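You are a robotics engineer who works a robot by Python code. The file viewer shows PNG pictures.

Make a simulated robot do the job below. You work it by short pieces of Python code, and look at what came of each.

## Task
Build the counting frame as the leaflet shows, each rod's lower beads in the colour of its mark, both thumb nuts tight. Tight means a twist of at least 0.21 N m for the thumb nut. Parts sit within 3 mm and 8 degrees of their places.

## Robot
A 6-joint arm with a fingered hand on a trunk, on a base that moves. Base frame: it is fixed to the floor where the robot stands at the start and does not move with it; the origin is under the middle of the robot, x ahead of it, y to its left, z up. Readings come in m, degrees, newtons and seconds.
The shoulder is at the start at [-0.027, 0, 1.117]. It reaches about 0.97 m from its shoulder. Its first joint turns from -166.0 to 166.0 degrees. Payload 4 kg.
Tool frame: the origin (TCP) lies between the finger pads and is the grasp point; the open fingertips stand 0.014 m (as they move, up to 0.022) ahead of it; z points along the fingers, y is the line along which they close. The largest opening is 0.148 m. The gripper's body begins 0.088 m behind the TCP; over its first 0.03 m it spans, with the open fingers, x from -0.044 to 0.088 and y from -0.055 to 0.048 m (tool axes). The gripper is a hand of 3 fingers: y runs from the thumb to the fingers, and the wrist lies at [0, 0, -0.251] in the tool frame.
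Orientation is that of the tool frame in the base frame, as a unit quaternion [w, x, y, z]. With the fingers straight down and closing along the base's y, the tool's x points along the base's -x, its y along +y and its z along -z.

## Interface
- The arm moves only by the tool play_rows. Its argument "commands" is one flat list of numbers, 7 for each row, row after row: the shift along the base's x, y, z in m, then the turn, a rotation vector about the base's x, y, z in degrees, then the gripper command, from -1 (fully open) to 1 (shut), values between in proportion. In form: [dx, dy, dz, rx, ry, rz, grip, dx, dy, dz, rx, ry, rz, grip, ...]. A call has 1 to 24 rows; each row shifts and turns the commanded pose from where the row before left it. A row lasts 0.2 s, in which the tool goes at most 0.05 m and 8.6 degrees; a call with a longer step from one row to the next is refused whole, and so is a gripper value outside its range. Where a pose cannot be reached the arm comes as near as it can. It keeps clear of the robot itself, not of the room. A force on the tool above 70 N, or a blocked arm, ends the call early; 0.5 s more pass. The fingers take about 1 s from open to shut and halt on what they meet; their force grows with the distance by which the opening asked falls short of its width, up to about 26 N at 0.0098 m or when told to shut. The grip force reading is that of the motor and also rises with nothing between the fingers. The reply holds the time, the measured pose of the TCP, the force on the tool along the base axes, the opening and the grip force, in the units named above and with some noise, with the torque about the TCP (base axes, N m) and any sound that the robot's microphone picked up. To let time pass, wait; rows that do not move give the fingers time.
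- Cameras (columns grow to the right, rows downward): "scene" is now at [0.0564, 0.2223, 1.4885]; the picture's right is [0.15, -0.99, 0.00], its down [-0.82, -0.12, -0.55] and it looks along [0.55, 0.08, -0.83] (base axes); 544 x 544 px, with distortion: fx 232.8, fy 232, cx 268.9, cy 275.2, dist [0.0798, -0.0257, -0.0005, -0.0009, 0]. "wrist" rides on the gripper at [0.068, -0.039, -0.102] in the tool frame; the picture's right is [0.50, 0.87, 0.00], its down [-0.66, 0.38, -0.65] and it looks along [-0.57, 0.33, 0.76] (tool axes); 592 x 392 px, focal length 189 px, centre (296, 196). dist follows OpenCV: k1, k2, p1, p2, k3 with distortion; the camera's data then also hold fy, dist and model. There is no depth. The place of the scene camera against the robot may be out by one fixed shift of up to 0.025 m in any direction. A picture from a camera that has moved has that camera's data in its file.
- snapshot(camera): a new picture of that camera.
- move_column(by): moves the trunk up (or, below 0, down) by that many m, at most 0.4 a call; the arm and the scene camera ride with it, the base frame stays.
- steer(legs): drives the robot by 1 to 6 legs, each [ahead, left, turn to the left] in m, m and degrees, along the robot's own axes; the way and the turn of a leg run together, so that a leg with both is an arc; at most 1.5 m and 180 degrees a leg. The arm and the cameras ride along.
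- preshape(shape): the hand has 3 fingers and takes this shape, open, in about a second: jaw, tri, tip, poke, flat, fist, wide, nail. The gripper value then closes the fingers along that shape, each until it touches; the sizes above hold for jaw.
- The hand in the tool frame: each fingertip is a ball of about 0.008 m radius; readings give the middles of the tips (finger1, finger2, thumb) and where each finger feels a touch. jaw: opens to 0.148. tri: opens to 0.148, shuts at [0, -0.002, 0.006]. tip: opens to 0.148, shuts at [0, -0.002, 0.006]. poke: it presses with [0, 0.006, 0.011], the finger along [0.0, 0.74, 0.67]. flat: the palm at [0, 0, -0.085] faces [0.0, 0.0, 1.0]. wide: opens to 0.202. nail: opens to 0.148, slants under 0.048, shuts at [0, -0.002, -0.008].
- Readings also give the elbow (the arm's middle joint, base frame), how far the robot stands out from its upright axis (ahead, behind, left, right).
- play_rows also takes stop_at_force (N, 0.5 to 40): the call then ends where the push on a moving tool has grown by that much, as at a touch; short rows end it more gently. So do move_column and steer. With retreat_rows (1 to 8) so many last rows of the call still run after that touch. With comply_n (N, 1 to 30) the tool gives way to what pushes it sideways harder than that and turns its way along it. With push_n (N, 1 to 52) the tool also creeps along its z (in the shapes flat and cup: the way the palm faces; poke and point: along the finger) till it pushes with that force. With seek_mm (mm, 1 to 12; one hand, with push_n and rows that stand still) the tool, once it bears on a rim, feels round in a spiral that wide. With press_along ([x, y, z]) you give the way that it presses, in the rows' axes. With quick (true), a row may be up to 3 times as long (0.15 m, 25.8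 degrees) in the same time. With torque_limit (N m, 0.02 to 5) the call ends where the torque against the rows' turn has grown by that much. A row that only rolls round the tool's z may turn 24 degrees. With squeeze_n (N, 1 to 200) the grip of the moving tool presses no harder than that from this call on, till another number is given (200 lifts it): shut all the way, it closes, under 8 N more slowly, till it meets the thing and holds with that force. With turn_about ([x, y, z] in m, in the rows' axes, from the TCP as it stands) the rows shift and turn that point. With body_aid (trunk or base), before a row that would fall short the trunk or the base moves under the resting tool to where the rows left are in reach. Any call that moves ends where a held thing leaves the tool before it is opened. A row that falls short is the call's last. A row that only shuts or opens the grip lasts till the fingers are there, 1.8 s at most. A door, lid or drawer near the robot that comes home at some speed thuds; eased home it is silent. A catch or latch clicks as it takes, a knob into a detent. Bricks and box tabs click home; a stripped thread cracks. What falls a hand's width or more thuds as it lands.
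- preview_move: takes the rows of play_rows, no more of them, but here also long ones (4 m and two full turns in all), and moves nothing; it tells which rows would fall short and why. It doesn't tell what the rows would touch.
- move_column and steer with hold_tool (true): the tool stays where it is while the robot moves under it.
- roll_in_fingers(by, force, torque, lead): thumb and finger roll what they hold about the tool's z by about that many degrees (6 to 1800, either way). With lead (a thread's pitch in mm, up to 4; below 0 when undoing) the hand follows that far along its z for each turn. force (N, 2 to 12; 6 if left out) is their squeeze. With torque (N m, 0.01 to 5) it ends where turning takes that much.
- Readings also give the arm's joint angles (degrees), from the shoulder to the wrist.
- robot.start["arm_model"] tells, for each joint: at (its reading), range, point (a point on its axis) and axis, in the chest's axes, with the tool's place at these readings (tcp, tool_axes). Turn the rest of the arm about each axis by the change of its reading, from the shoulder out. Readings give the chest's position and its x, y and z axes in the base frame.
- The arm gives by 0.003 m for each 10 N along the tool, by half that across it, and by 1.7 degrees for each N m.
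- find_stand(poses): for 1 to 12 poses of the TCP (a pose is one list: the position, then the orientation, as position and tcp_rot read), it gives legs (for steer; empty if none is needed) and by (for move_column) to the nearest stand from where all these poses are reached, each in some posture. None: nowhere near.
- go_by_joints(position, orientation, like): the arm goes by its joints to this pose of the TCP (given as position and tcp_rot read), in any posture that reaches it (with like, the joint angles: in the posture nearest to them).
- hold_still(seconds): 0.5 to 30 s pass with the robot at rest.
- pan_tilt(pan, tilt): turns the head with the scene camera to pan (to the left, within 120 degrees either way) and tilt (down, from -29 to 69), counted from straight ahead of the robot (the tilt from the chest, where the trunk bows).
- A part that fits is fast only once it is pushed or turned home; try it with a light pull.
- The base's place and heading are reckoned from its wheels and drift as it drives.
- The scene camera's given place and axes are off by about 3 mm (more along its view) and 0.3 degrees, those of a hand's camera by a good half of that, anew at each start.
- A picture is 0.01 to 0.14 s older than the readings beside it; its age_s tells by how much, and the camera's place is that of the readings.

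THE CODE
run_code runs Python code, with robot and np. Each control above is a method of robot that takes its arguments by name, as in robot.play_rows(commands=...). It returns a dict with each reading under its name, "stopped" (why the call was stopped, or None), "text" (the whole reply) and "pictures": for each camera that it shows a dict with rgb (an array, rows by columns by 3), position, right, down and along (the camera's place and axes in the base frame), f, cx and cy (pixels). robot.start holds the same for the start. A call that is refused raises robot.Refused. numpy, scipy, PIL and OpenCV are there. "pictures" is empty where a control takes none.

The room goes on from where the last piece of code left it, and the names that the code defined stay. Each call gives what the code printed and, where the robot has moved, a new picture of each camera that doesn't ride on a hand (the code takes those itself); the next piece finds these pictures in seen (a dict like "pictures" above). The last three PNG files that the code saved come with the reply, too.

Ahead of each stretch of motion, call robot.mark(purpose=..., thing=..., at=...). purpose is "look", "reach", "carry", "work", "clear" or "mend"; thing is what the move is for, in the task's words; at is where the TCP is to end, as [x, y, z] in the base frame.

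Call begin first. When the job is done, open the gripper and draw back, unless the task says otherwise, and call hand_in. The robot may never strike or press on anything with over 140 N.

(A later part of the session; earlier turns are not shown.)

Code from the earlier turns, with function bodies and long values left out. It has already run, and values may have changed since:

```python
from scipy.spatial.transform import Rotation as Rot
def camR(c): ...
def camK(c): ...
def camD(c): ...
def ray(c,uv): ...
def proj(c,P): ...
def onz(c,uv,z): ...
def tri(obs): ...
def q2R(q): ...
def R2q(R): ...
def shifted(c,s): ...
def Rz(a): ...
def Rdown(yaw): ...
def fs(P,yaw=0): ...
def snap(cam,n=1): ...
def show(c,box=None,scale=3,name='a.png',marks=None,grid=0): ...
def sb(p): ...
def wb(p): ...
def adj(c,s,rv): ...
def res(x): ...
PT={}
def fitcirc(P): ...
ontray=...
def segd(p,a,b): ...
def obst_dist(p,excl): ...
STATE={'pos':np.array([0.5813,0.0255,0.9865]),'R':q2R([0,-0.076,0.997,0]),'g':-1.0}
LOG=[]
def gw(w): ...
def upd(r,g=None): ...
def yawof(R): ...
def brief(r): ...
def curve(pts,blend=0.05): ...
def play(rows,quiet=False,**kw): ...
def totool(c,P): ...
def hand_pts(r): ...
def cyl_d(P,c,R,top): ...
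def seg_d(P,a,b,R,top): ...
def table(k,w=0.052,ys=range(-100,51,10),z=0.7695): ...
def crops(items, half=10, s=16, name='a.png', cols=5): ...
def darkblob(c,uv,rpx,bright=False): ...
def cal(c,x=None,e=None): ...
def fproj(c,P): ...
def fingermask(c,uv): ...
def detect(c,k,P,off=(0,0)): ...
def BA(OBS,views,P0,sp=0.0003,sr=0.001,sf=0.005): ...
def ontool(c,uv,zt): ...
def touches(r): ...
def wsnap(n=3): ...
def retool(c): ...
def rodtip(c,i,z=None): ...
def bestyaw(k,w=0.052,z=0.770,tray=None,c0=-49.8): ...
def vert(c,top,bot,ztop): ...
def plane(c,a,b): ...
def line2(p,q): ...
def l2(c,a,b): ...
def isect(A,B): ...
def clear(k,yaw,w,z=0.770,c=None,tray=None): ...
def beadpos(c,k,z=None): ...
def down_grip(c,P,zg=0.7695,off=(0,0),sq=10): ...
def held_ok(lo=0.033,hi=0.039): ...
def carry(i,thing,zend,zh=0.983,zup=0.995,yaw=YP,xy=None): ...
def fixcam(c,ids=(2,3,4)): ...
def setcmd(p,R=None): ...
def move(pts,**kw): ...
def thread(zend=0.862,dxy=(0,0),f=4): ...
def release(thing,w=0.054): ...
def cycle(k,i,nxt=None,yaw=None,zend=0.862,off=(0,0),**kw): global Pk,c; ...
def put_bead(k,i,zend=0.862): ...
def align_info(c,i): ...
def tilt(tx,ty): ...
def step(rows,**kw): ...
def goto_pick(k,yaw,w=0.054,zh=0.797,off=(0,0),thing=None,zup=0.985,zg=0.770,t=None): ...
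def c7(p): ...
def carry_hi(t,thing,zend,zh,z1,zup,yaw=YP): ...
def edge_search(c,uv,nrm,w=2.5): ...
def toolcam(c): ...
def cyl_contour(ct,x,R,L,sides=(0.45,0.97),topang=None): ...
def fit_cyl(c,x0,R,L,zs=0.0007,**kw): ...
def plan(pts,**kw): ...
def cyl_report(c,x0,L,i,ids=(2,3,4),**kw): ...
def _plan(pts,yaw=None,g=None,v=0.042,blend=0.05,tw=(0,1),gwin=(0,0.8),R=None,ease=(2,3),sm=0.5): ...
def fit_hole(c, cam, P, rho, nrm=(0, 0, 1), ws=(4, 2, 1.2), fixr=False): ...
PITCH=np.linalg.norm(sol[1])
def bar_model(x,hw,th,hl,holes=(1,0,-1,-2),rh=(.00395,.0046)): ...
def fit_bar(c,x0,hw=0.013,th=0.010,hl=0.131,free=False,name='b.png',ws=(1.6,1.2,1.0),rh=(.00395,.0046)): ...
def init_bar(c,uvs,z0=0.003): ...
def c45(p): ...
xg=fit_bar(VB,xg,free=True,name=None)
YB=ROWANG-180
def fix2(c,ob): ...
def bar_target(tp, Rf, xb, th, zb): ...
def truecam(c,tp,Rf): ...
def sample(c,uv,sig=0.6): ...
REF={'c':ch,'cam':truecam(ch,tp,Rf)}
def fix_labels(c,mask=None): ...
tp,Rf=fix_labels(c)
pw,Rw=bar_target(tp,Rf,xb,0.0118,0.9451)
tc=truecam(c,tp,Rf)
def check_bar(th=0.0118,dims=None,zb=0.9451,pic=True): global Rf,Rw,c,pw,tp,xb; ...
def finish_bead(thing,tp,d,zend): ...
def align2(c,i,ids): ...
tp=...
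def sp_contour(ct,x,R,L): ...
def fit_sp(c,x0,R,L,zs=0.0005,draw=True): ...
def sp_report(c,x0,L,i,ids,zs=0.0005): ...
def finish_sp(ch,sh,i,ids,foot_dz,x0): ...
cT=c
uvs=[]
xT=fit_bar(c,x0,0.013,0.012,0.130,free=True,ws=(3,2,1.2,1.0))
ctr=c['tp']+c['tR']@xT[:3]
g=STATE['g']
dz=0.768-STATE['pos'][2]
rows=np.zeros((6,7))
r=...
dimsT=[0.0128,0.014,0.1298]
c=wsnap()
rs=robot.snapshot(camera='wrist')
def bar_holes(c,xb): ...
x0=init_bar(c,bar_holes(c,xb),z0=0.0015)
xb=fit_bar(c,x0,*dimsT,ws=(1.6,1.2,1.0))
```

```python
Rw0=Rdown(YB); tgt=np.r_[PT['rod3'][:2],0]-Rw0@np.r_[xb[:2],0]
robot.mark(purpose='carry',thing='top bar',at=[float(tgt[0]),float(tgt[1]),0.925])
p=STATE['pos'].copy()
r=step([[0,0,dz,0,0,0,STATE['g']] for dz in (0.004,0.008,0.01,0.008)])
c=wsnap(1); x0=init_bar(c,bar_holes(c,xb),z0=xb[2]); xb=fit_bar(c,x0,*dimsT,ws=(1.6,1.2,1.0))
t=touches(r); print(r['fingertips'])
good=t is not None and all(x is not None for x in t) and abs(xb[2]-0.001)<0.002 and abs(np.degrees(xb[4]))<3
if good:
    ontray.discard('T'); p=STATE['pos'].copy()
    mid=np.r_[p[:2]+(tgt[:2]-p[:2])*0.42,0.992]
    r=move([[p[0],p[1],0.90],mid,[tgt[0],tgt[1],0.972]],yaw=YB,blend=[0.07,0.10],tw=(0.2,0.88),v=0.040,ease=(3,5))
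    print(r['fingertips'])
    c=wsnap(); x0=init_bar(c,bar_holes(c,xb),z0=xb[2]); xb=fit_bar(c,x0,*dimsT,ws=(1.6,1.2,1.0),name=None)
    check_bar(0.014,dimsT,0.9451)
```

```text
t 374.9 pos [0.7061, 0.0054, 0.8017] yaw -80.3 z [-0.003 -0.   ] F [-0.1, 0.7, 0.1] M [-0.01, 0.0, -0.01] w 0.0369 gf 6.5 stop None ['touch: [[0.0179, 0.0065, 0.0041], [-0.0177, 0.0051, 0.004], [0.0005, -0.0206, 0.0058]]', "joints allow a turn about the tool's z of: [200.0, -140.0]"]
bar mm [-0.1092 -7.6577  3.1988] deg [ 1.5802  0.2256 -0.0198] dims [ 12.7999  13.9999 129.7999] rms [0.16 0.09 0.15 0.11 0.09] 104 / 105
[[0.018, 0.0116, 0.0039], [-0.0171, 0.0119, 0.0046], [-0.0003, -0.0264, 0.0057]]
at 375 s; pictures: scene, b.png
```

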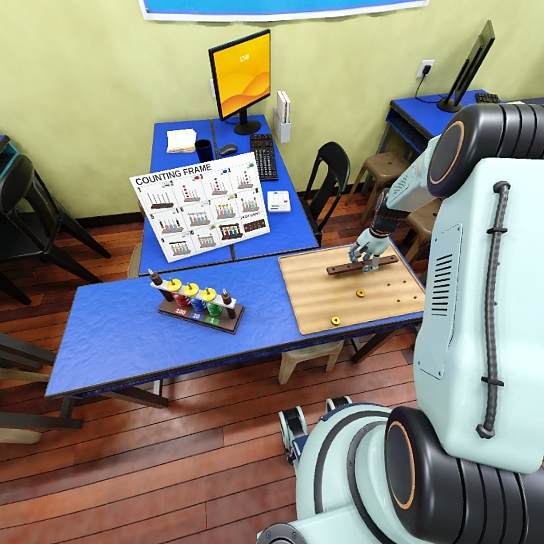

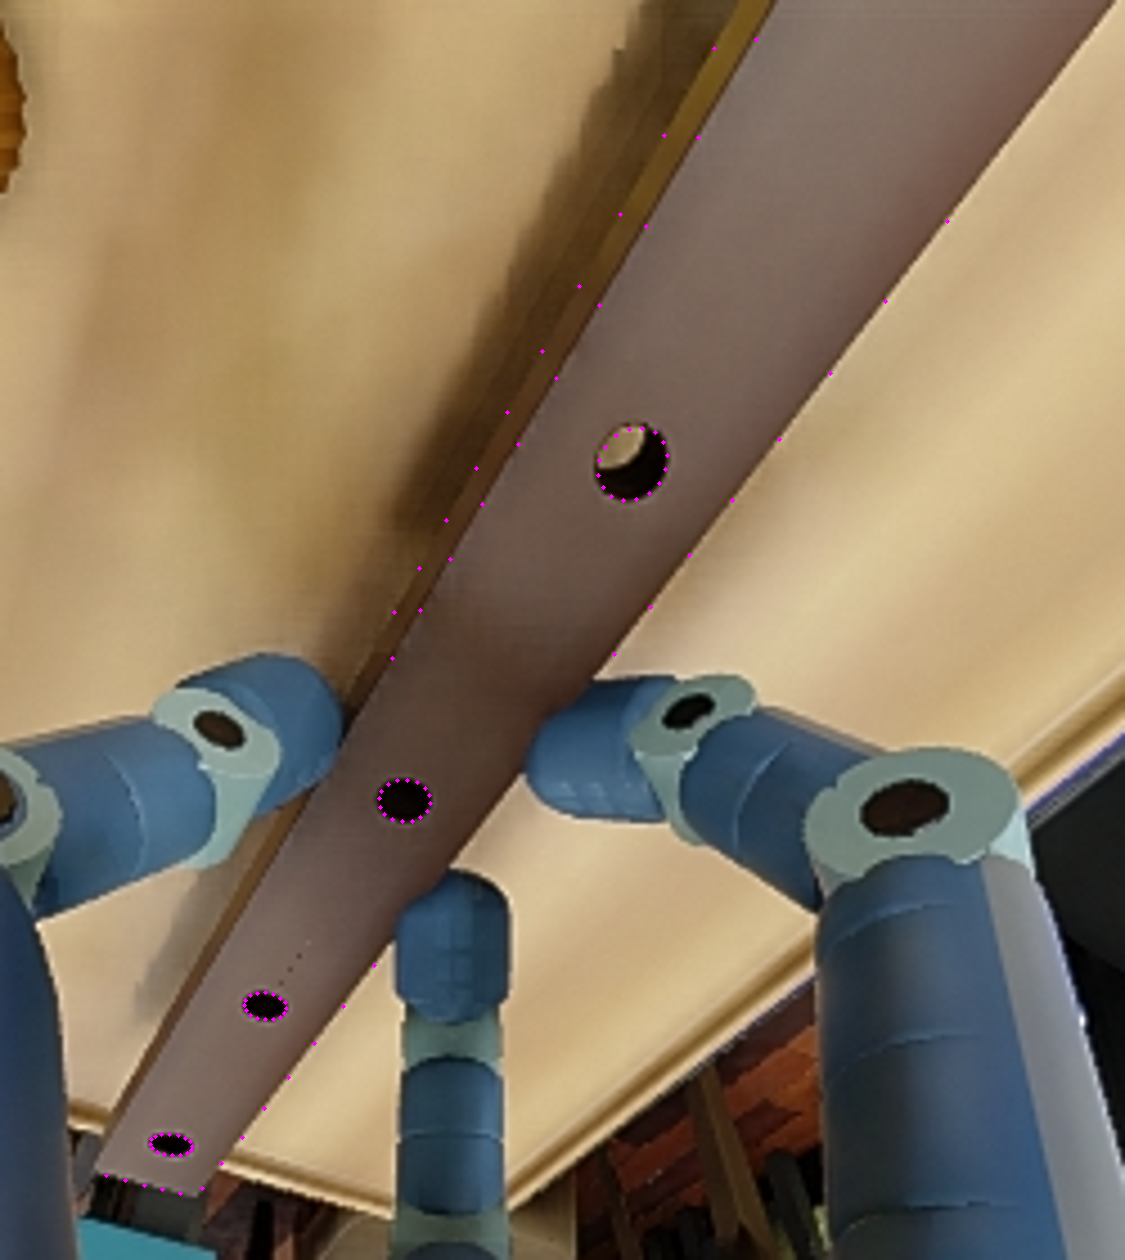

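```python
c=wsnap(); xa=fit_bar(c,xb,*dimsT,ws=(1.6,1.2,1.0),name=None)
r=robot.hold_still(seconds=2); upd(r,STATE['g']); brief(r); print(r['fingertips'])
c=wsnap(); xb=fit_bar(c,xa,*dimsT,ws=(1.6,1.2,1.0))
print((xb-xa)[:3]*1000,np.degrees((xb-xa)[3:6]))
```

```text
bar mm [-0.0936 -7.6602  3.1648] deg [ 1.6452  0.2482 -0.0381] dims [ 12.7999  13.9999 129.7999] rms [0.16 0.08 0.15 0.09 0.09] 104 / 105
t 376.9 pos [0.7063, 0.0054, 0.8016] yaw -80.3 z [-0.003 -0.   ] F [0.8, 0.0, -0.7] M [0.0, -0.02, 0.03] w 0.0335 gf 2.8 stop None ['mean force: [0.06, -0.01, -0.58]', 'touch: [[0.0152, 0.0059, 0.005], [-0.017, 0.0063, 0.004], [-0.0004, -0.0194, 0.006]]']
[[0.0175, 0.0117, 0.0043], [-0.0166, 0.0125, 0.0041], [-0.0003, -0.0264, 0.0057]]
bar mm [-0.0027 -7.9208  3.7346] deg [ 0.9978  0.1616 -0.0572] dims [ 12.7999  13.9999 129.8001] rms [0.17 0.11 0.19 0.12 0.1 ] 105 / 105
[ 0.0909 -0.2606  0.5697] [-0.6473 -0.0866 -0.0191]
at 377 s; pictures: scene, b.png
```

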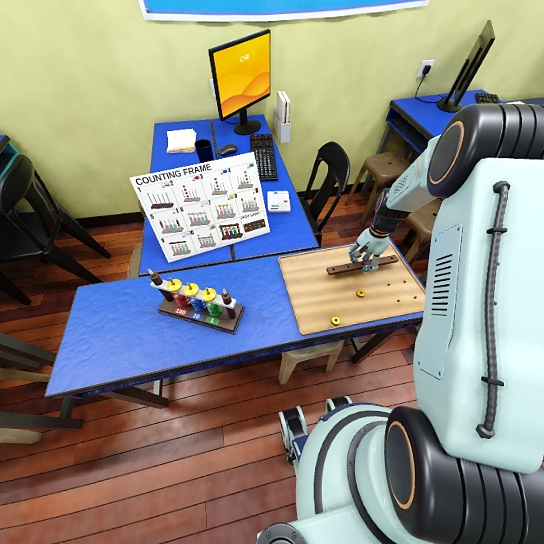

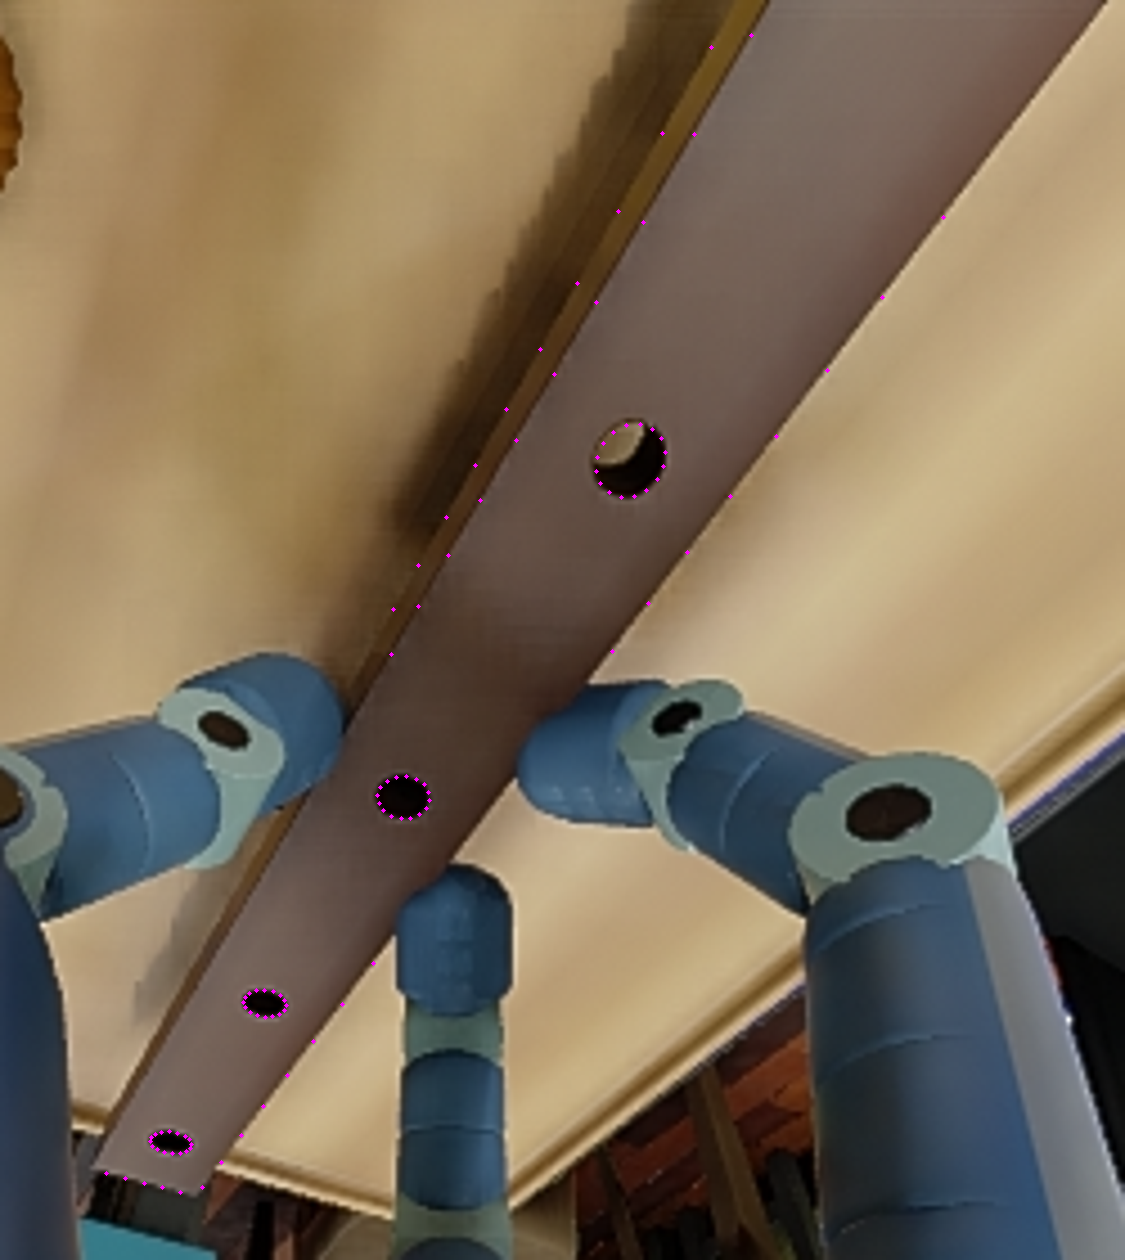

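```python
for k,v in list(globals().items()):
    if isinstance(v,np.ndarray) and v.shape in ((9,),(6,)): print(k,np.round(v[:3]*1000,2),np.round(np.degrees(v[3:6]),2),v[6:]*1000)
    if isinstance(v,dict) and 'rgbf' in v and 'tp' in v: print('pic',k,v['tp'])
    if isinstance(v,list) and len(v)>10: print('list',k,len(v))
print(REF.keys(), REF['c']['tp'])
```

```text
pic c [0.7074 0.0039 0.8   ]
pic W1 [0.581  0.0246 0.9871]
SX [ -5.55   4.48 -17.33] [-0.06  0.04  0.19] []
list LOG 163
pic W2 [ 0.5942 -0.0322  0.8199]
pic W3 [ 0.5977 -0.033   0.7863]
pic c3 [0.5351 0.4646 0.9748]
pic W4 [ 0.5956 -0.0309  0.8045]
pic W5 [ 0.5994 -0.0578  0.7977]
pic W6 [ 0.6008 -0.0573  0.769 ]
pic W7 [ 0.6008 -0.0574  0.7689]
pic W8 [0.588  0.5294 0.9983]
pic W9 [0.5864 0.612  0.9866]
list names 30
list OBS 110
list RODOBS 29
list ks 31
pic W10 [0.5897 0.6217 0.9456]
pic cc [0.6612 0.1627 0.7699]
pic W11 [0.5896 0.6229 0.9137]
pic W12 [0.5888 0.6202 0.8623]
pic W13 [0.5889 0.62   0.8622]
pic c6 [ 0.6008 -0.0573  0.769 ]
pic c1 [0.581  0.0246 0.9871]
pic c2 [0.6492 0.0188 0.7968]
pic c3_ [ 0.5977 -0.033   0.7863]
pic c8 [0.588  0.5294 0.9983]
pic c9 [0.5864 0.612  0.9866]
pic cg [0.7398 0.1425 0.7842]
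pic ch [0.5297 0.4663 0.9903]
pic VT [ 0.7593 -0.0481  0.795 ]
pic VW [0.6734 0.2356 0.804 ]
pic cc_ [0.5045 0.2206 0.7696]
pic cr [0.5776 0.5666 0.8803]
pic c4 [0.5354 0.4671 0.9048]
pic VB [0.664  0.162  0.8014]
list NEW 17
list OB2 103
pic cl [0.6584 0.1666 0.8078]
xg [-0.8  -8.72 34.85] [ 0.37  0.34 -0.32] [ 12.9074  11.7934 130.1673]
x0 [-0.39 -7.19  3.5 ] [0.   0.21 0.37] []
xb [-0.   -7.92  3.73] [ 1.    0.16 -0.06] [ 12.7999  13.9999 129.8001]
pic ct [0.6584 0.1666 0.8078]
pic tc [0.5761 0.566  0.9622]
pic cx [0.615  0.2306 0.785 ]
pic cth [0.6063 0.672  0.9036]
pic csB [0.74   0.1423 0.8116]
pic cth5 [0.5354 0.4671 0.9048]
pic cT [0.7067 0.0034 0.7989]
xT [ 0.03 -7.62 30.23] [-0.36  0.26 -0.13] [ 12.6648  16.     129.4803]
xf [ 0.16 -8.87  0.86] [-2.87  0.33 -0.06] [ 12.594   18.     129.5852]
xa [-0.09 -7.66  3.16] [ 1.65  0.25 -0.04] [ 12.7999  13.9999 129.7999]
dict_keys(['c', 'cam', 'I']) [0.5901 0.5638 0.9833]
at 377 s; pictures: none, as the robot has not moved
```

```python
print(LOG[-1].keys())
for L in LOG:
    tt=L.get('time',L.get('t'))
    if 255<tt<296 or tt>370:
        t=touches(L)
        print(round(tt,1),np.round(L['position'],4),'w',L['width'],'gf',L.get('grip_force'),'F',L.get('force'),'\n     tips',np.round(np.array(L['fingertips'])*1000,1).tolist(),'touch',None if t is None else [None if x is None else np.round(np.array(x)*1000,1).tolist() for x in t])
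for cw in (REF['c'],tc):
    x0=np.r_[0,-0.008,0.003,0,0,0]
    try:
        x1=init_bar(cw,bar_holes(cw,x0),z0=0.003); fit_bar(cw,x1,*xg[6:9],ws=(1.6,1.2,1.0),name=None)
    except Exception as e: print(e)
```

```text
dict_keys(['stopped', 'text', 'time_s', 'position', 'tcp_rot', 'force', 'mean force', 'moment', 'width', 'gripper_force', 'shape', 'fingertips', 'touch', 'joint angles', 'elbow', 'trunk travel left (down, up)', 'robot x, y, heading', 'stands out', 'chest position', 'chest axes', 'head pan, tilt'])
Traceback (most recent call last):
  File "code108", line 4, in <module>
    if 255<tt<296 or tt>370:
       ^^^^^^^^^^
TypeError: '<' not supported between instances of 'int' and 'NoneType'
at 377 s; pictures: none, as the robot has not moved
```

```python
for L in LOG:
    tt=L['time_s']
    if 255<tt<296 or tt>370:
        t=touches(L)
        print(round(tt,1),np.round(L['position'],4),'w',L['width'],'gf',L['gripper_force'],'F',L['force'],'\n     tips',np.round(np.array(L['fingertips'])*1000,1).tolist(),'touch',None if t is None else [None if x is None else np.round(np.array(x)*1000,1).tolist() for x in t])
cw=REF['c']
x0=np.r_[0,-0.008,0.003,0,0,0]
x1=init_bar(cw,bar_holes(cw,x0),z0=0.003); fit_bar(cw,x1,*xg[6:9],ws=(1.6,1.2,1.0),name='a.png')
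```

```text
257.0 [0.5313 0.4662 0.864 ] w 0.0194 gf 9.8 F [1.7, -0.4, -0.3] 
     tips [[14.4, 9.9, 5.9], [-15.3, 9.6, 5.0], [-0.1, -15.1, 5.0]] touch [[9.9, 7.3, 5.8], [-10.0, 8.4, 4.9], [0.1, -9.2, 4.9]]
258.2 [0.5312 0.4663 0.8643] w 0.0402 gf 0.1 F [-0.4, -0.3, 0.3] 
     tips [[24.1, 14.4, 6.1], [-24.4, 13.9, 5.8], [-0.4, -28.1, 6.0]] touch None
263.2 [0.6639 0.1631 0.8016] w 0.0543 gf 0.2 F [-0.1, 0.9, -0.5] 
     tips [[29.7, 17.9, 5.8], [-30.1, 17.3, 6.2], [0.3, -35.7, 6.1]] touch None
265.4 [0.6631 0.163  0.7709] w 0.0547 gf 0.1 F [0.1, 0.3, -0.4] 
     tips [[29.7, 17.9, 5.8], [-30.1, 17.3, 6.2], [0.3, -35.7, 6.1]] touch [[30.3, 15.1, 14.4], [-29.0, 19.2, 15.3], None]
266.7 [0.6629 0.1642 0.7707] w 0.0337 gf 3.0 F [1.1, -1.0, 3.1] 
     tips [[18.1, 10.9, 6.7], [-21.2, 11.6, 6.4], [0.1, -29.6, 5.2]] touch [[18.0, 6.6, 14.0], None, [0.0, -21.7, 5.8]]
267.6 [0.6624 0.1641 0.77  ] w 0.0316 gf 16.2 F [0.0, -0.5, 0.7] 
     tips [[6.1, 8.8, 1.8], [-8.2, 8.7, 0.5], [-0.6, -28.5, 4.1]] touch [[4.5, 3.8, 3.9], [-5.8, 4.1, 4.9], [0.0, -22.6, 5.0]]
268.9 [0.6624 0.1641 0.7702] w 0.051 gf 0.0 F [-0.3, -0.2, 0.1] 
     tips [[27.7, 17.0, 5.4], [-27.9, 15.9, 5.7], [0.3, -33.3, 5.6]] touch None
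269.5 [0.6611 0.168  0.7699] w 0.051 gf 0.0 F [0.3, -0.6, 4.2] 
     tips [[29.7, 16.9, 6.6], [-28.1, 17.6, 5.6], [0.3, -33.3, 5.6]] touch [[29.5, 15.4, 15.0], None, None]
270.8 [0.6599 0.1661 0.7689] w 0.0357 gf 8.3 F [-0.2, -0.5, 3.3] 
     tips [[14.0, 11.3, 3.3], [-13.4, 11.3, 2.4], [-0.1, -26.3, 5.1]] touch [[14.1, 4.6, 2.9], [-13.6, 4.7, 2.8], [0.5, -22.0, 5.9]]
272.1 [0.6585 0.1665 0.8089] w 0.0351 gf 2.9 F [0.7, -0.2, -0.8] 
     tips [[19.8, 12.1, 4.8], [-19.5, 12.8, 5.0], [0.3, -25.7, 5.8]] touch [[18.7, 6.1, 5.1], [-18.9, 5.9, 5.2], [-0.2, -19.7, 6.2]]
276.2 [0.589  0.5636 0.9839] w 0.0338 gf 1.5 F [-0.8, -0.4, -1.2] 
     tips [[19.0, 13.5, 4.6], [-19.1, 12.9, 5.2], [0.3, -25.7, 5.8]] touch [[18.9, 5.8, 4.6], [-19.3, 6.5, 4.0], [-0.1, -20.1, 6.7]]
277.5 [0.575  0.5663 0.9616] w 0.0342 gf 0.8 F [0.4, 0.9, -0.1] 
     tips [[19.0, 13.5, 4.6], [-20.6, 12.5, 4.5], [0.2, -27.5, 5.4]] touch [[19.2, 6.3, 5.0], [-20.4, 6.5, 5.0], [-0.3, -19.4, 6.4]]
278.8 [0.5789 0.5672 0.9564] w 0.0352 gf 3.3 F [-1.1, -0.4, -0.2] 
     tips [[19.5, 12.5, 5.5], [-20.6, 12.5, 4.5], [0.2, -27.5, 5.4]] touch [[20.2, 6.4, 4.8], [-19.6, 6.4, 6.9], [0.0, -19.9, 7.1]]
279.7 [0.5777 0.5669 0.9527] w 0.0346 gf 1.1 F [-0.4, 0.1, -0.8] 
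     tips [[19.0, 12.3, 4.8], [-20.6, 12.5, 4.5], [0.6, -25.9, 5.7]] touch [[18.7, 5.9, 6.2], [-19.9, 5.3, 6.8], [0.5, -19.7, 6.8]]
283.3 [0.5776 0.5686 0.8808] w 0.0351 gf 1.8 F [-0.9, 0.4, 3.0] 
     tips [[18.6, 11.8, 5.1], [-18.1, 12.0, 4.4], [0.3, -27.0, 6.1]] touch [[19.4, 6.3, 5.2], [-18.7, 6.4, 5.3], [0.3, -19.4, 6.3]]
284.6 [0.5778 0.5675 0.8781] w 0.0543 gf 0.0 F [-0.4, -0.6, 0.5] 
     tips [[30.2, 16.7, 5.6], [-30.2, 17.1, 6.2], [-0.8, -34.8, 5.5]] touch None
288.6 [0.6224 0.0988 0.7976] w 0.0545 gf 0.0 F [0.0, 0.5, -0.5] 
     tips [[30.2, 16.7, 5.6], [-30.2, 17.1, 6.2], [-0.8, -34.8, 5.5]] touch None
290.6 [0.6241 0.1008 0.7702] w 0.0546 gf 0.0 F [-0.4, 1.1, 1.1] 
     tips [[30.2, 16.7, 5.6], [-30.2, 17.1, 6.2], [-0.8, -34.8, 5.5]] touch [[30.0, 14.7, 15.1], None, None]
291.9 [0.624  0.1007 0.7701] w 0.0354 gf 8.2 F [-0.1, 0.5, -0.1] 
     tips [[21.2, 12.7, 4.9], [-22.7, 12.9, 6.6], [0.3, -24.6, 5.9]] touch [[15.9, 8.8, 4.7], [-19.5, 9.2, 5.4], [-1.1, -18.8, 6.1]]
295.8 [0.5878 0.6226 0.9841] w 0.0349 gf 10.1 F [0.3, 0.7, -0.6] 
     tips [[21.2, 12.7, 4.9], [-22.1, 13.1, 5.7], [0.4, -24.0, 5.9]] touch [[15.9, 8.2, 4.9], [-19.2, 9.3, 6.0], [-0.9, -19.3, 6.4]]
371.4 [0.7082 0.0033 0.7701] w 0.0568 gf 0.0 F [0.7, 0.2, 0.7] 
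     tips [[31.6, 18.8, 5.4], [-32.0, 17.6, 6.0], [-0.5, -35.9, 6.1]] touch [None, [-31.7, 16.8, 15.3], None]
372.7 [0.7082 0.0033 0.7702] w 0.0406 gf 2.5 F [0.8, 0.2, 1.5] 
     tips [[18.1, 12.2, 4.8], [-18.8, 12.3, 3.4], [-0.1, -26.9, 5.3]] touch [[19.3, 4.8, 3.3], [-19.0, 5.8, 4.3], [-0.5, -20.8, 4.8]]
373.6 [0.708  0.0033 0.7701] w 0.0375 gf 9.8 F [0.4, -0.5, 0.2] 
     tips [[14.6, 10.5, 3.5], [-16.3, 10.3, 3.1], [0.0, -26.3, 5.3]] touch [[15.3, 5.4, 3.6], [-16.6, 5.0, 3.5], [0.4, -21.1, 4.6]]
374.9 [0.7061 0.0054 0.8017] w 0.0369 gf 6.5 F [-0.1, 0.7, 0.1] 
     tips [[18.0, 11.6, 3.9], [-17.1, 11.9, 4.6], [-0.3, -26.4, 5.7]] touch [[17.9, 6.5, 4.1], [-17.7, 5.1, 4.0], [0.5, -20.6, 5.8]]
376.9 [0.7063 0.0054 0.8016] w 0.0335 gf 2.8 F [0.8, 0.0, -0.7] 
     tips [[17.5, 11.7, 4.3], [-16.6, 12.5, 4.1], [-0.3, -26.4, 5.7]] touch [[15.2, 5.9, 5.0], [-17.0, 6.3, 4.0], [-0.4, -19.4, 6.0]]
bar mm [ 0.4735 -7.6459  5.549 ] deg [-0.2417  0.9841  0.1721] dims [ 12.9073  11.7933 130.1672] rms [0.16 0.06 0.07 0.07 0.08] 105 / 105
at 377 s; pictures: a.png
```

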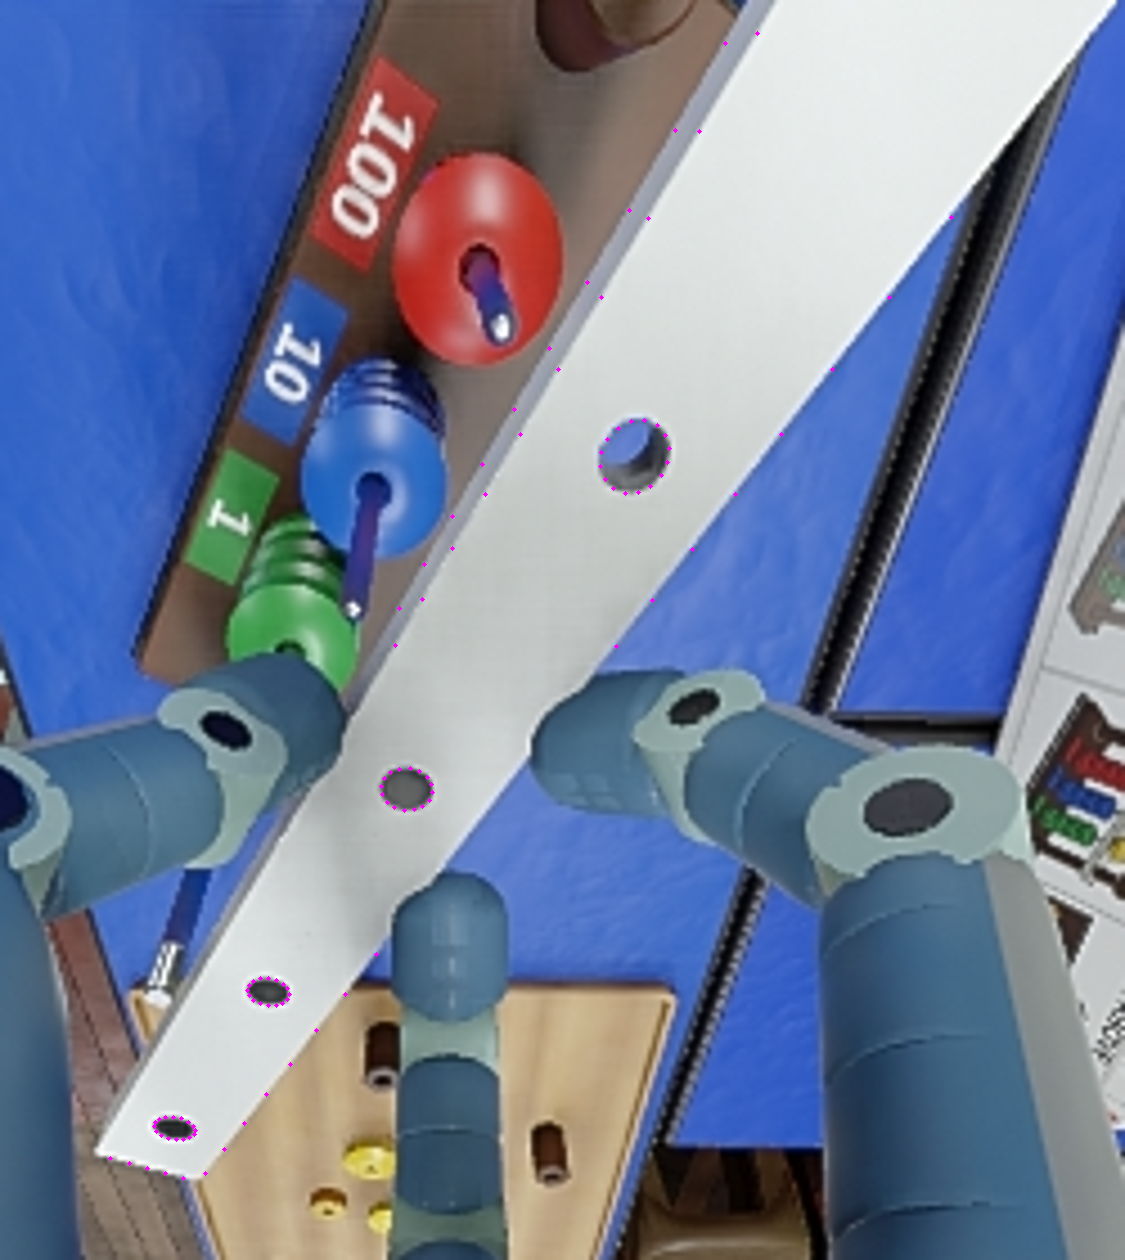

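```python
ontray.discard('T')
Rin=Rot.from_rotvec([0,0,xb[5]]).as_matrix(); Rw0=Rdown(YB)@Rin.T
tgt=np.r_[PT['rod3'][:2],0]-Rw0@np.r_[0.0002,-0.0078,0]
robot.mark(purpose='carry',thing='top bar',at=[float(tgt[0]),float(tgt[1]),0.929])
p=STATE['pos'].copy(); mid=np.r_[p[:2]+(tgt[:2]-p[:2])*0.42,0.995]
r=move([[p[0],p[1],0.89],mid,[tgt[0],tgt[1],0.971]],R=Rw0,blend=[0.07,0.10],tw=(0.15,0.85),v=0.042,ease=(3,5))
print(r['fingertips'])
c=wsnap(); x0=init_bar(c,bar_holes(c,xb),z0=xb[2]); xb=fit_bar(c,x0,*dimsT,ws=(1.6,1.2,1.0),name=None)
check_bar(0.014,dimsT,0.9451)
```

```text
t 381.4 pos [0.5794, 0.5667, 0.9699] yaw -110.1 z [ 0.006 -0.001] F [0.5, 0.2, -0.3] M [-0.03, 0.01, -0.01] w 0.0346 gf 2.0 stop None ['touch: [[0.0186, 0.006, 0.0052], [-0.0195, 0.006, 0.0053], [0.0, -0.0189, 0.0065]]', "joints allow a turn about the tool's z of: [100.0, -240.0]"]
[[0.0185, 0.0127, 0.0056], [-0.0199, 0.0132, 0.0059], [-0.0003, -0.0264, 0.0057]]
bar mm [ 0.0758 -7.362   4.6893] deg [ 1.8213  0.4431 -0.3303] dims [ 12.7999  13.9999 129.8001] rms [0.16 0.1  0.21 0.09 0.24] 105 / 105
bar mm [ 0.0696 -7.3599  4.7262] deg [ 1.9284  0.4248 -0.3355] dims [ 12.7999  13.9999 129.8001] rms [0.17 0.09 0.21 0.13 0.24] 105 / 105
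label fix [ 0.077  -0.016  -0.0864] [-0.0024  0.0002  0.0201] rms 7.088665387299941
holes now - rods (mm, along/across) [[-0.7, 2.2, -9.9], [-0.7, 3.1, -27.9], [-0.7, 3.9, -8.8]]
true [0.5803 0.5655 0.9692] cmd [0.5777 0.5671 0.971 ]
at 381 s; pictures: scene, a.png
```

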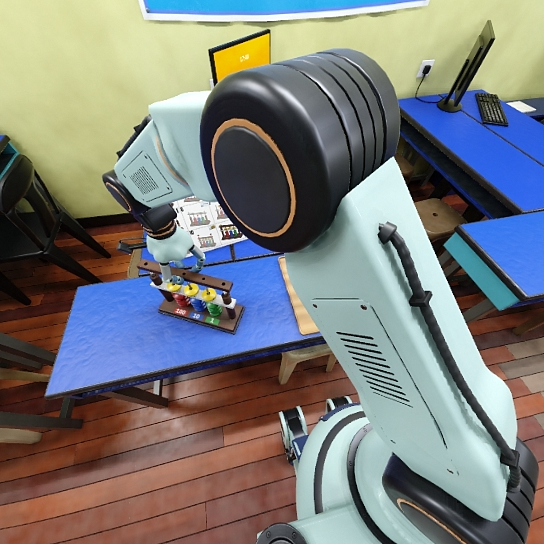

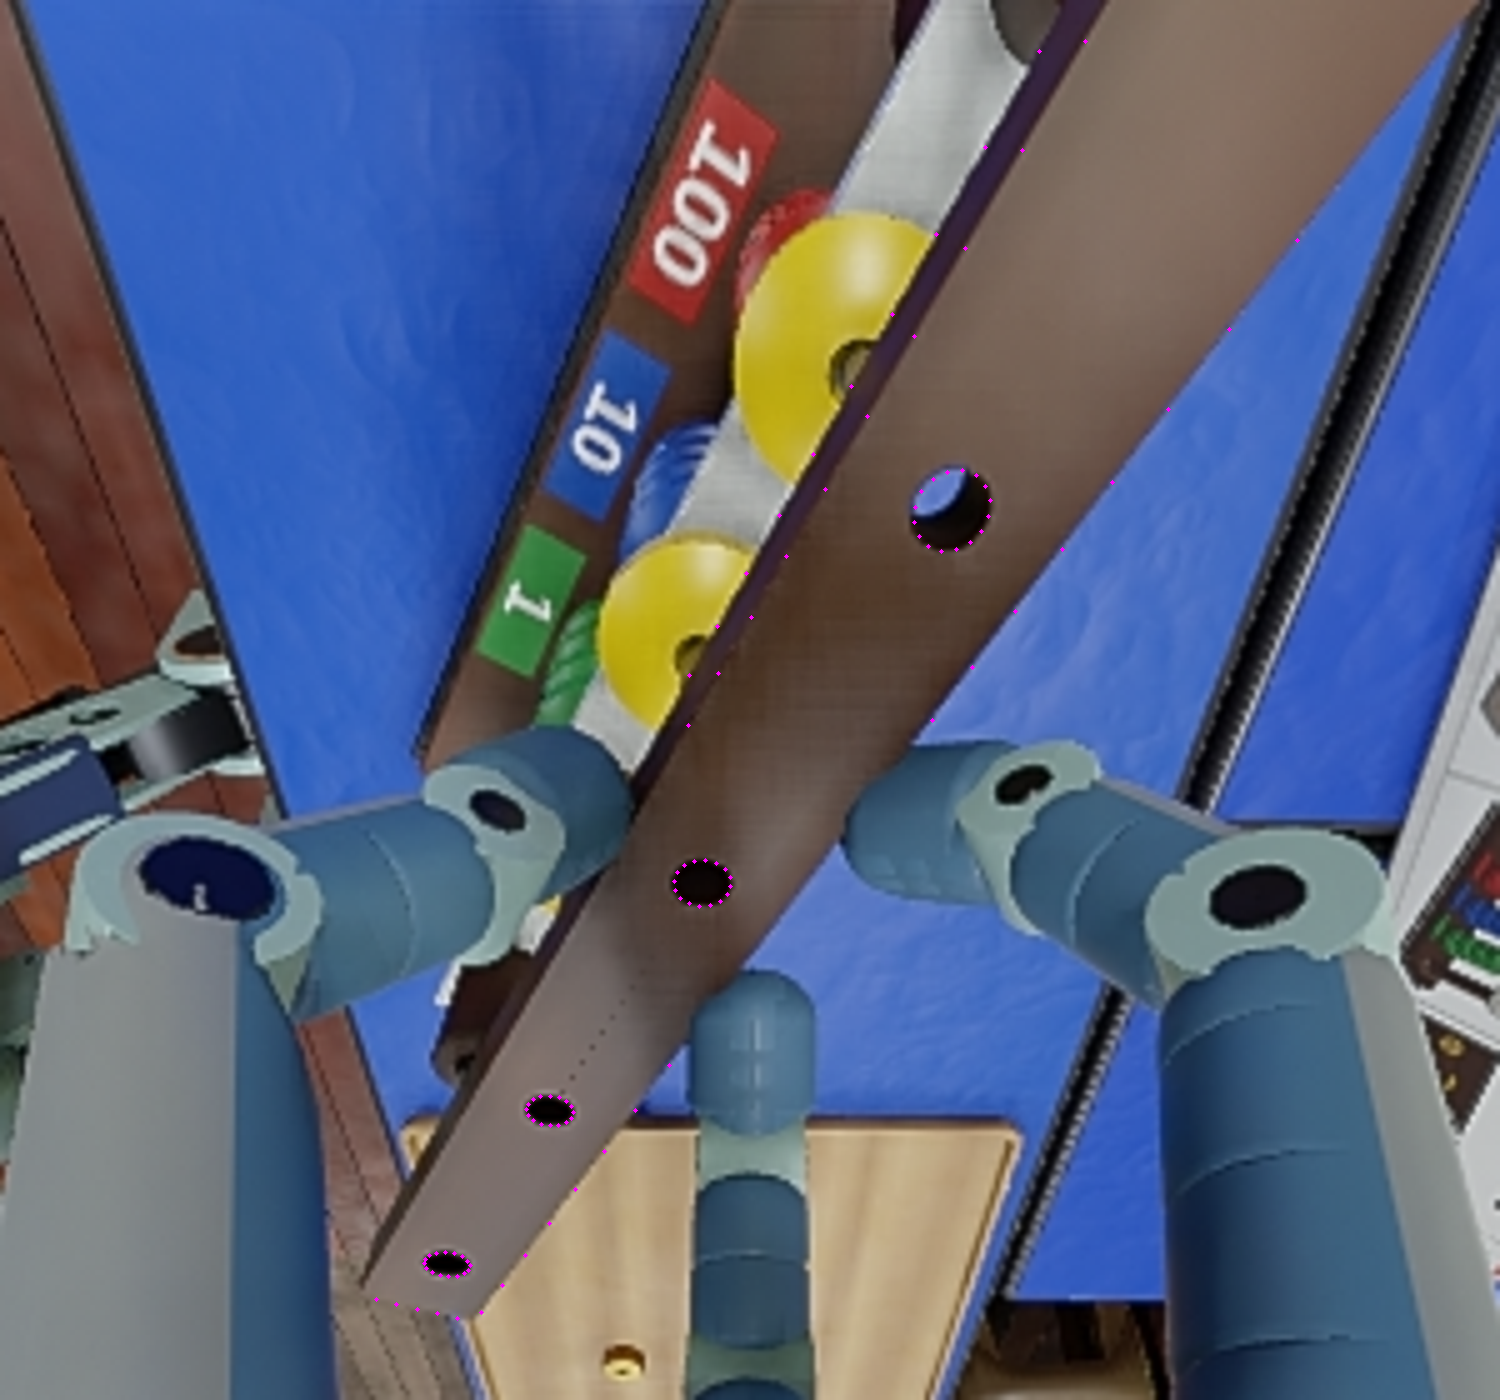

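```python
print('pw',pw,'rot err deg',np.degrees(Rot.from_matrix(Rw@Rf.T).as_rotvec()),'cmd rot err',np.degrees(Rot.from_matrix(Rw@STATE['R'].T).as_rotvec()))
# keep the roll half-corrected only: its estimate depends on the thickness
xb2=xb.copy(); xb2[3]=np.radians(1.0); pw,Rw=bar_target(tp,Rf,xb2,0.014,0.9445)
C=STATE['pos'].copy(); d=pw[:2]-tp[:2]; t=C[:2]+0.55*d+0.45*(pw[:2]-C[:2]); print(pw,d*1000,t)
r=move([[t[0],t[1],pw[2]+0.004],[t[0],t[1],pw[2]+0.0008]],R=Rw,v=0.006,blend=0.002,ease=(1,2))
check_bar(0.014,dimsT,0.9445)
```

```text
pw [0.5772 0.5674 0.964 ] rot err deg [-0.7463 -1.2176 -0.4416] cmd rot err [-0.8355 -1.4814 -0.2783]
holes now - rods (mm, along/across) [[-0.7, 2.4, -9.9], [-0.7, 3.3, -27.9], [-0.7, 4.1, -8.8]]
[0.5773 0.5674 0.9633] [-2.9801  1.8541] [0.5759 0.5683]
t 382.2 pos [0.5792, 0.5662, 0.9622] yaw -110.5 z [ 0.014 -0.013] F [0.2, -0.9, -1.0] M [0.0, 0.03, -0.04] w 0.0344 gf 1.8 stop None ['touch: [[0.0194, 0.0065, 0.0053], [-0.0191, 0.0064, 0.005], [-0.0002, -0.0202, 0.0066]]', "joints allow a turn about the tool's z of: [100.0, -240.0]"]
bar mm [-0.0935 -7.4386  4.7052] deg [1.5377 1.0284 0.0931] dims [ 12.7999  13.9999 129.7999] rms [0.17 0.1  0.24 0.12 0.21] 105 / 105
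label fix [-0.4629  1.3866  1.0448] [-0.0015  0.0011 -0.0006] rms 7.4368038626958315
holes now - rods (mm, along/across) [[-0.2, 3.0, -3.6], [-0.2, 2.1, -21.0], [-0.2, 1.2, -1.4]]
true [0.5793 0.5665 0.9624] cmd [0.5759 0.5683 0.9641]
at 382 s; pictures: scene, a.png
```

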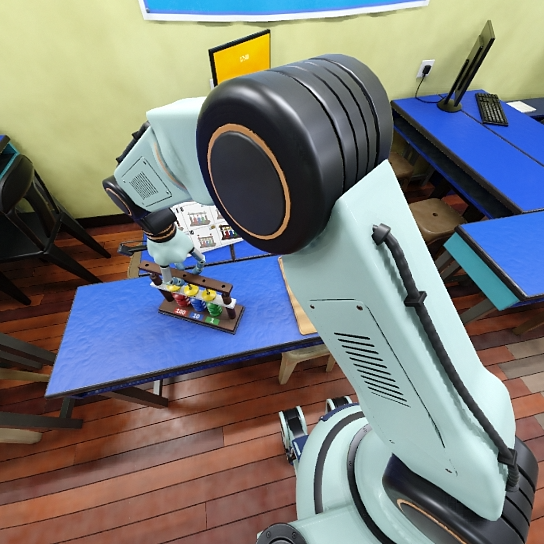

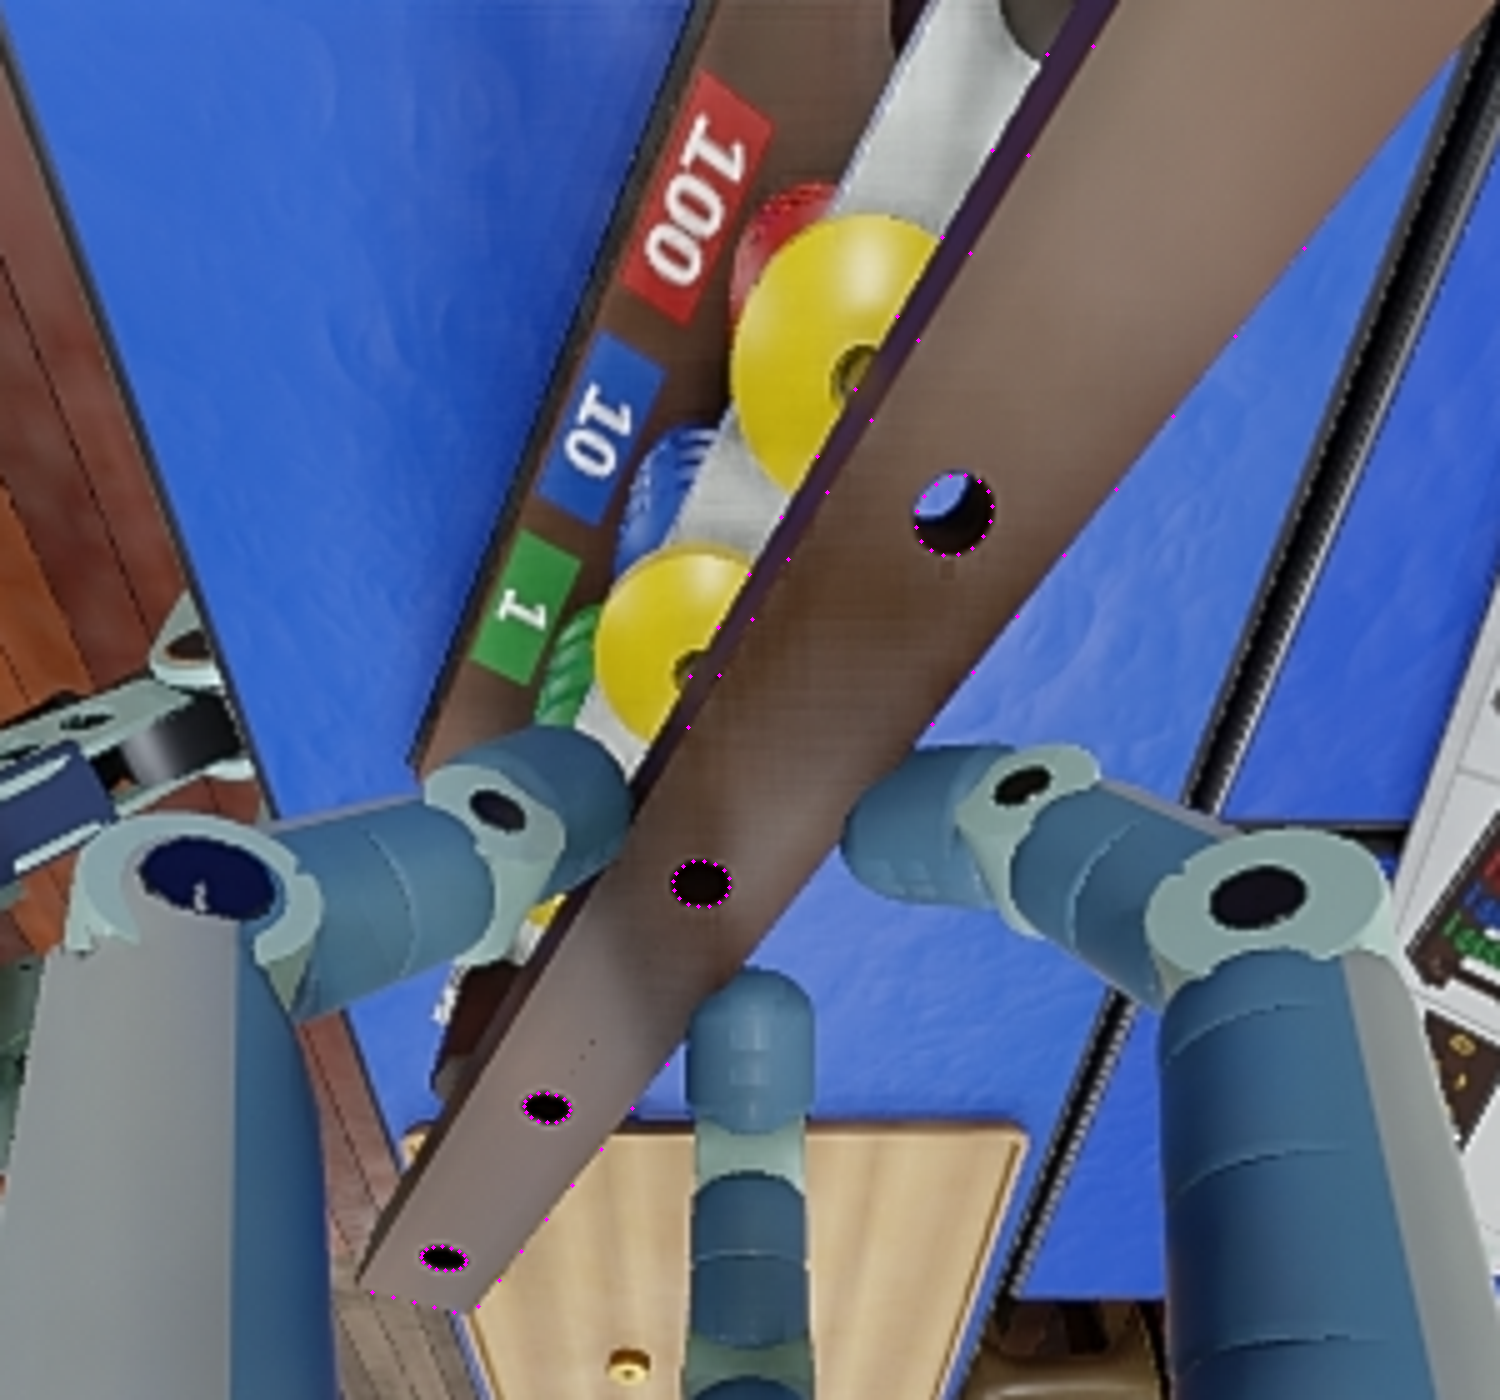

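```python
print('cmd z axis',STATE['R'][:,2],'true',Rf[:,2],'rot err',np.degrees(Rot.from_matrix(Rf@STATE['R'].T).as_rotvec()))
xb2=xb.copy(); xb2[3]=np.radians(1.0); pw,Rw=bar_target(tp,Rf,xb2,0.014,0.9440)
d=pw-tp; dr=np.degrees(Rot.from_matrix(Rw@Rf.T).as_rotvec()); print(d*1000,dr)
g=STATE['g']; row=np.r_[0.7*d[:2],0.0,dr*0.9]
r=step([np.r_[row*0.6,g],np.r_[row*0.4,g]])
check_bar(0.014,dimsT,0.9445)
```

```text
cmd z axis [ 0.0106 -0.009  -0.9999] true [ 0.0141 -0.0109 -0.9998] rot err [-0.106  -0.202  -0.0532]
holes now - rods (mm, along/across) [[-0.2, 3.1, -3.6], [-0.2, 2.2, -21.0], [-0.2, 1.3, -1.4]]
[-1.8798  1.1598  0.3729] [-0.4632  0.4136  0.4766]
t 383.0 pos [0.576, 0.5686, 0.9624] yaw -109.8 z [ 0.004 -0.017] F [0.6, 0.0, -0.9] M [-0.01, 0.0, 0.0] w 0.0344 gf 1.9 stop None ['touch: [[0.0189, 0.0058, 0.0049], [-0.0194, 0.0056, 0.0055], [0.0004, -0.0195, 0.0051]]', "joints allow a turn about the tool's z of: [100.0, -240.0]"]
bar mm [-0.0805 -7.4628  4.6419] deg [1.5676 1.0947 0.0794] dims [ 12.7999  13.9999 129.7999] rms [0.18 0.1  0.21 0.19 0.32] 105 / 105
label fix [ 1.2142 -0.1003  0.1083] [-0.0011 -0.001  -0.0372] rms 7.476501840489435
holes now - rods (mm, along/across) [[0.1, -0.2, -3.0], [0.1, -0.0, -21.6], [0.1, 0.1, -3.3]]
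true [0.5777 0.5677 0.963 ] cmd [0.5746 0.5691 0.9641]
at 383 s; pictures: scene, a.png
```

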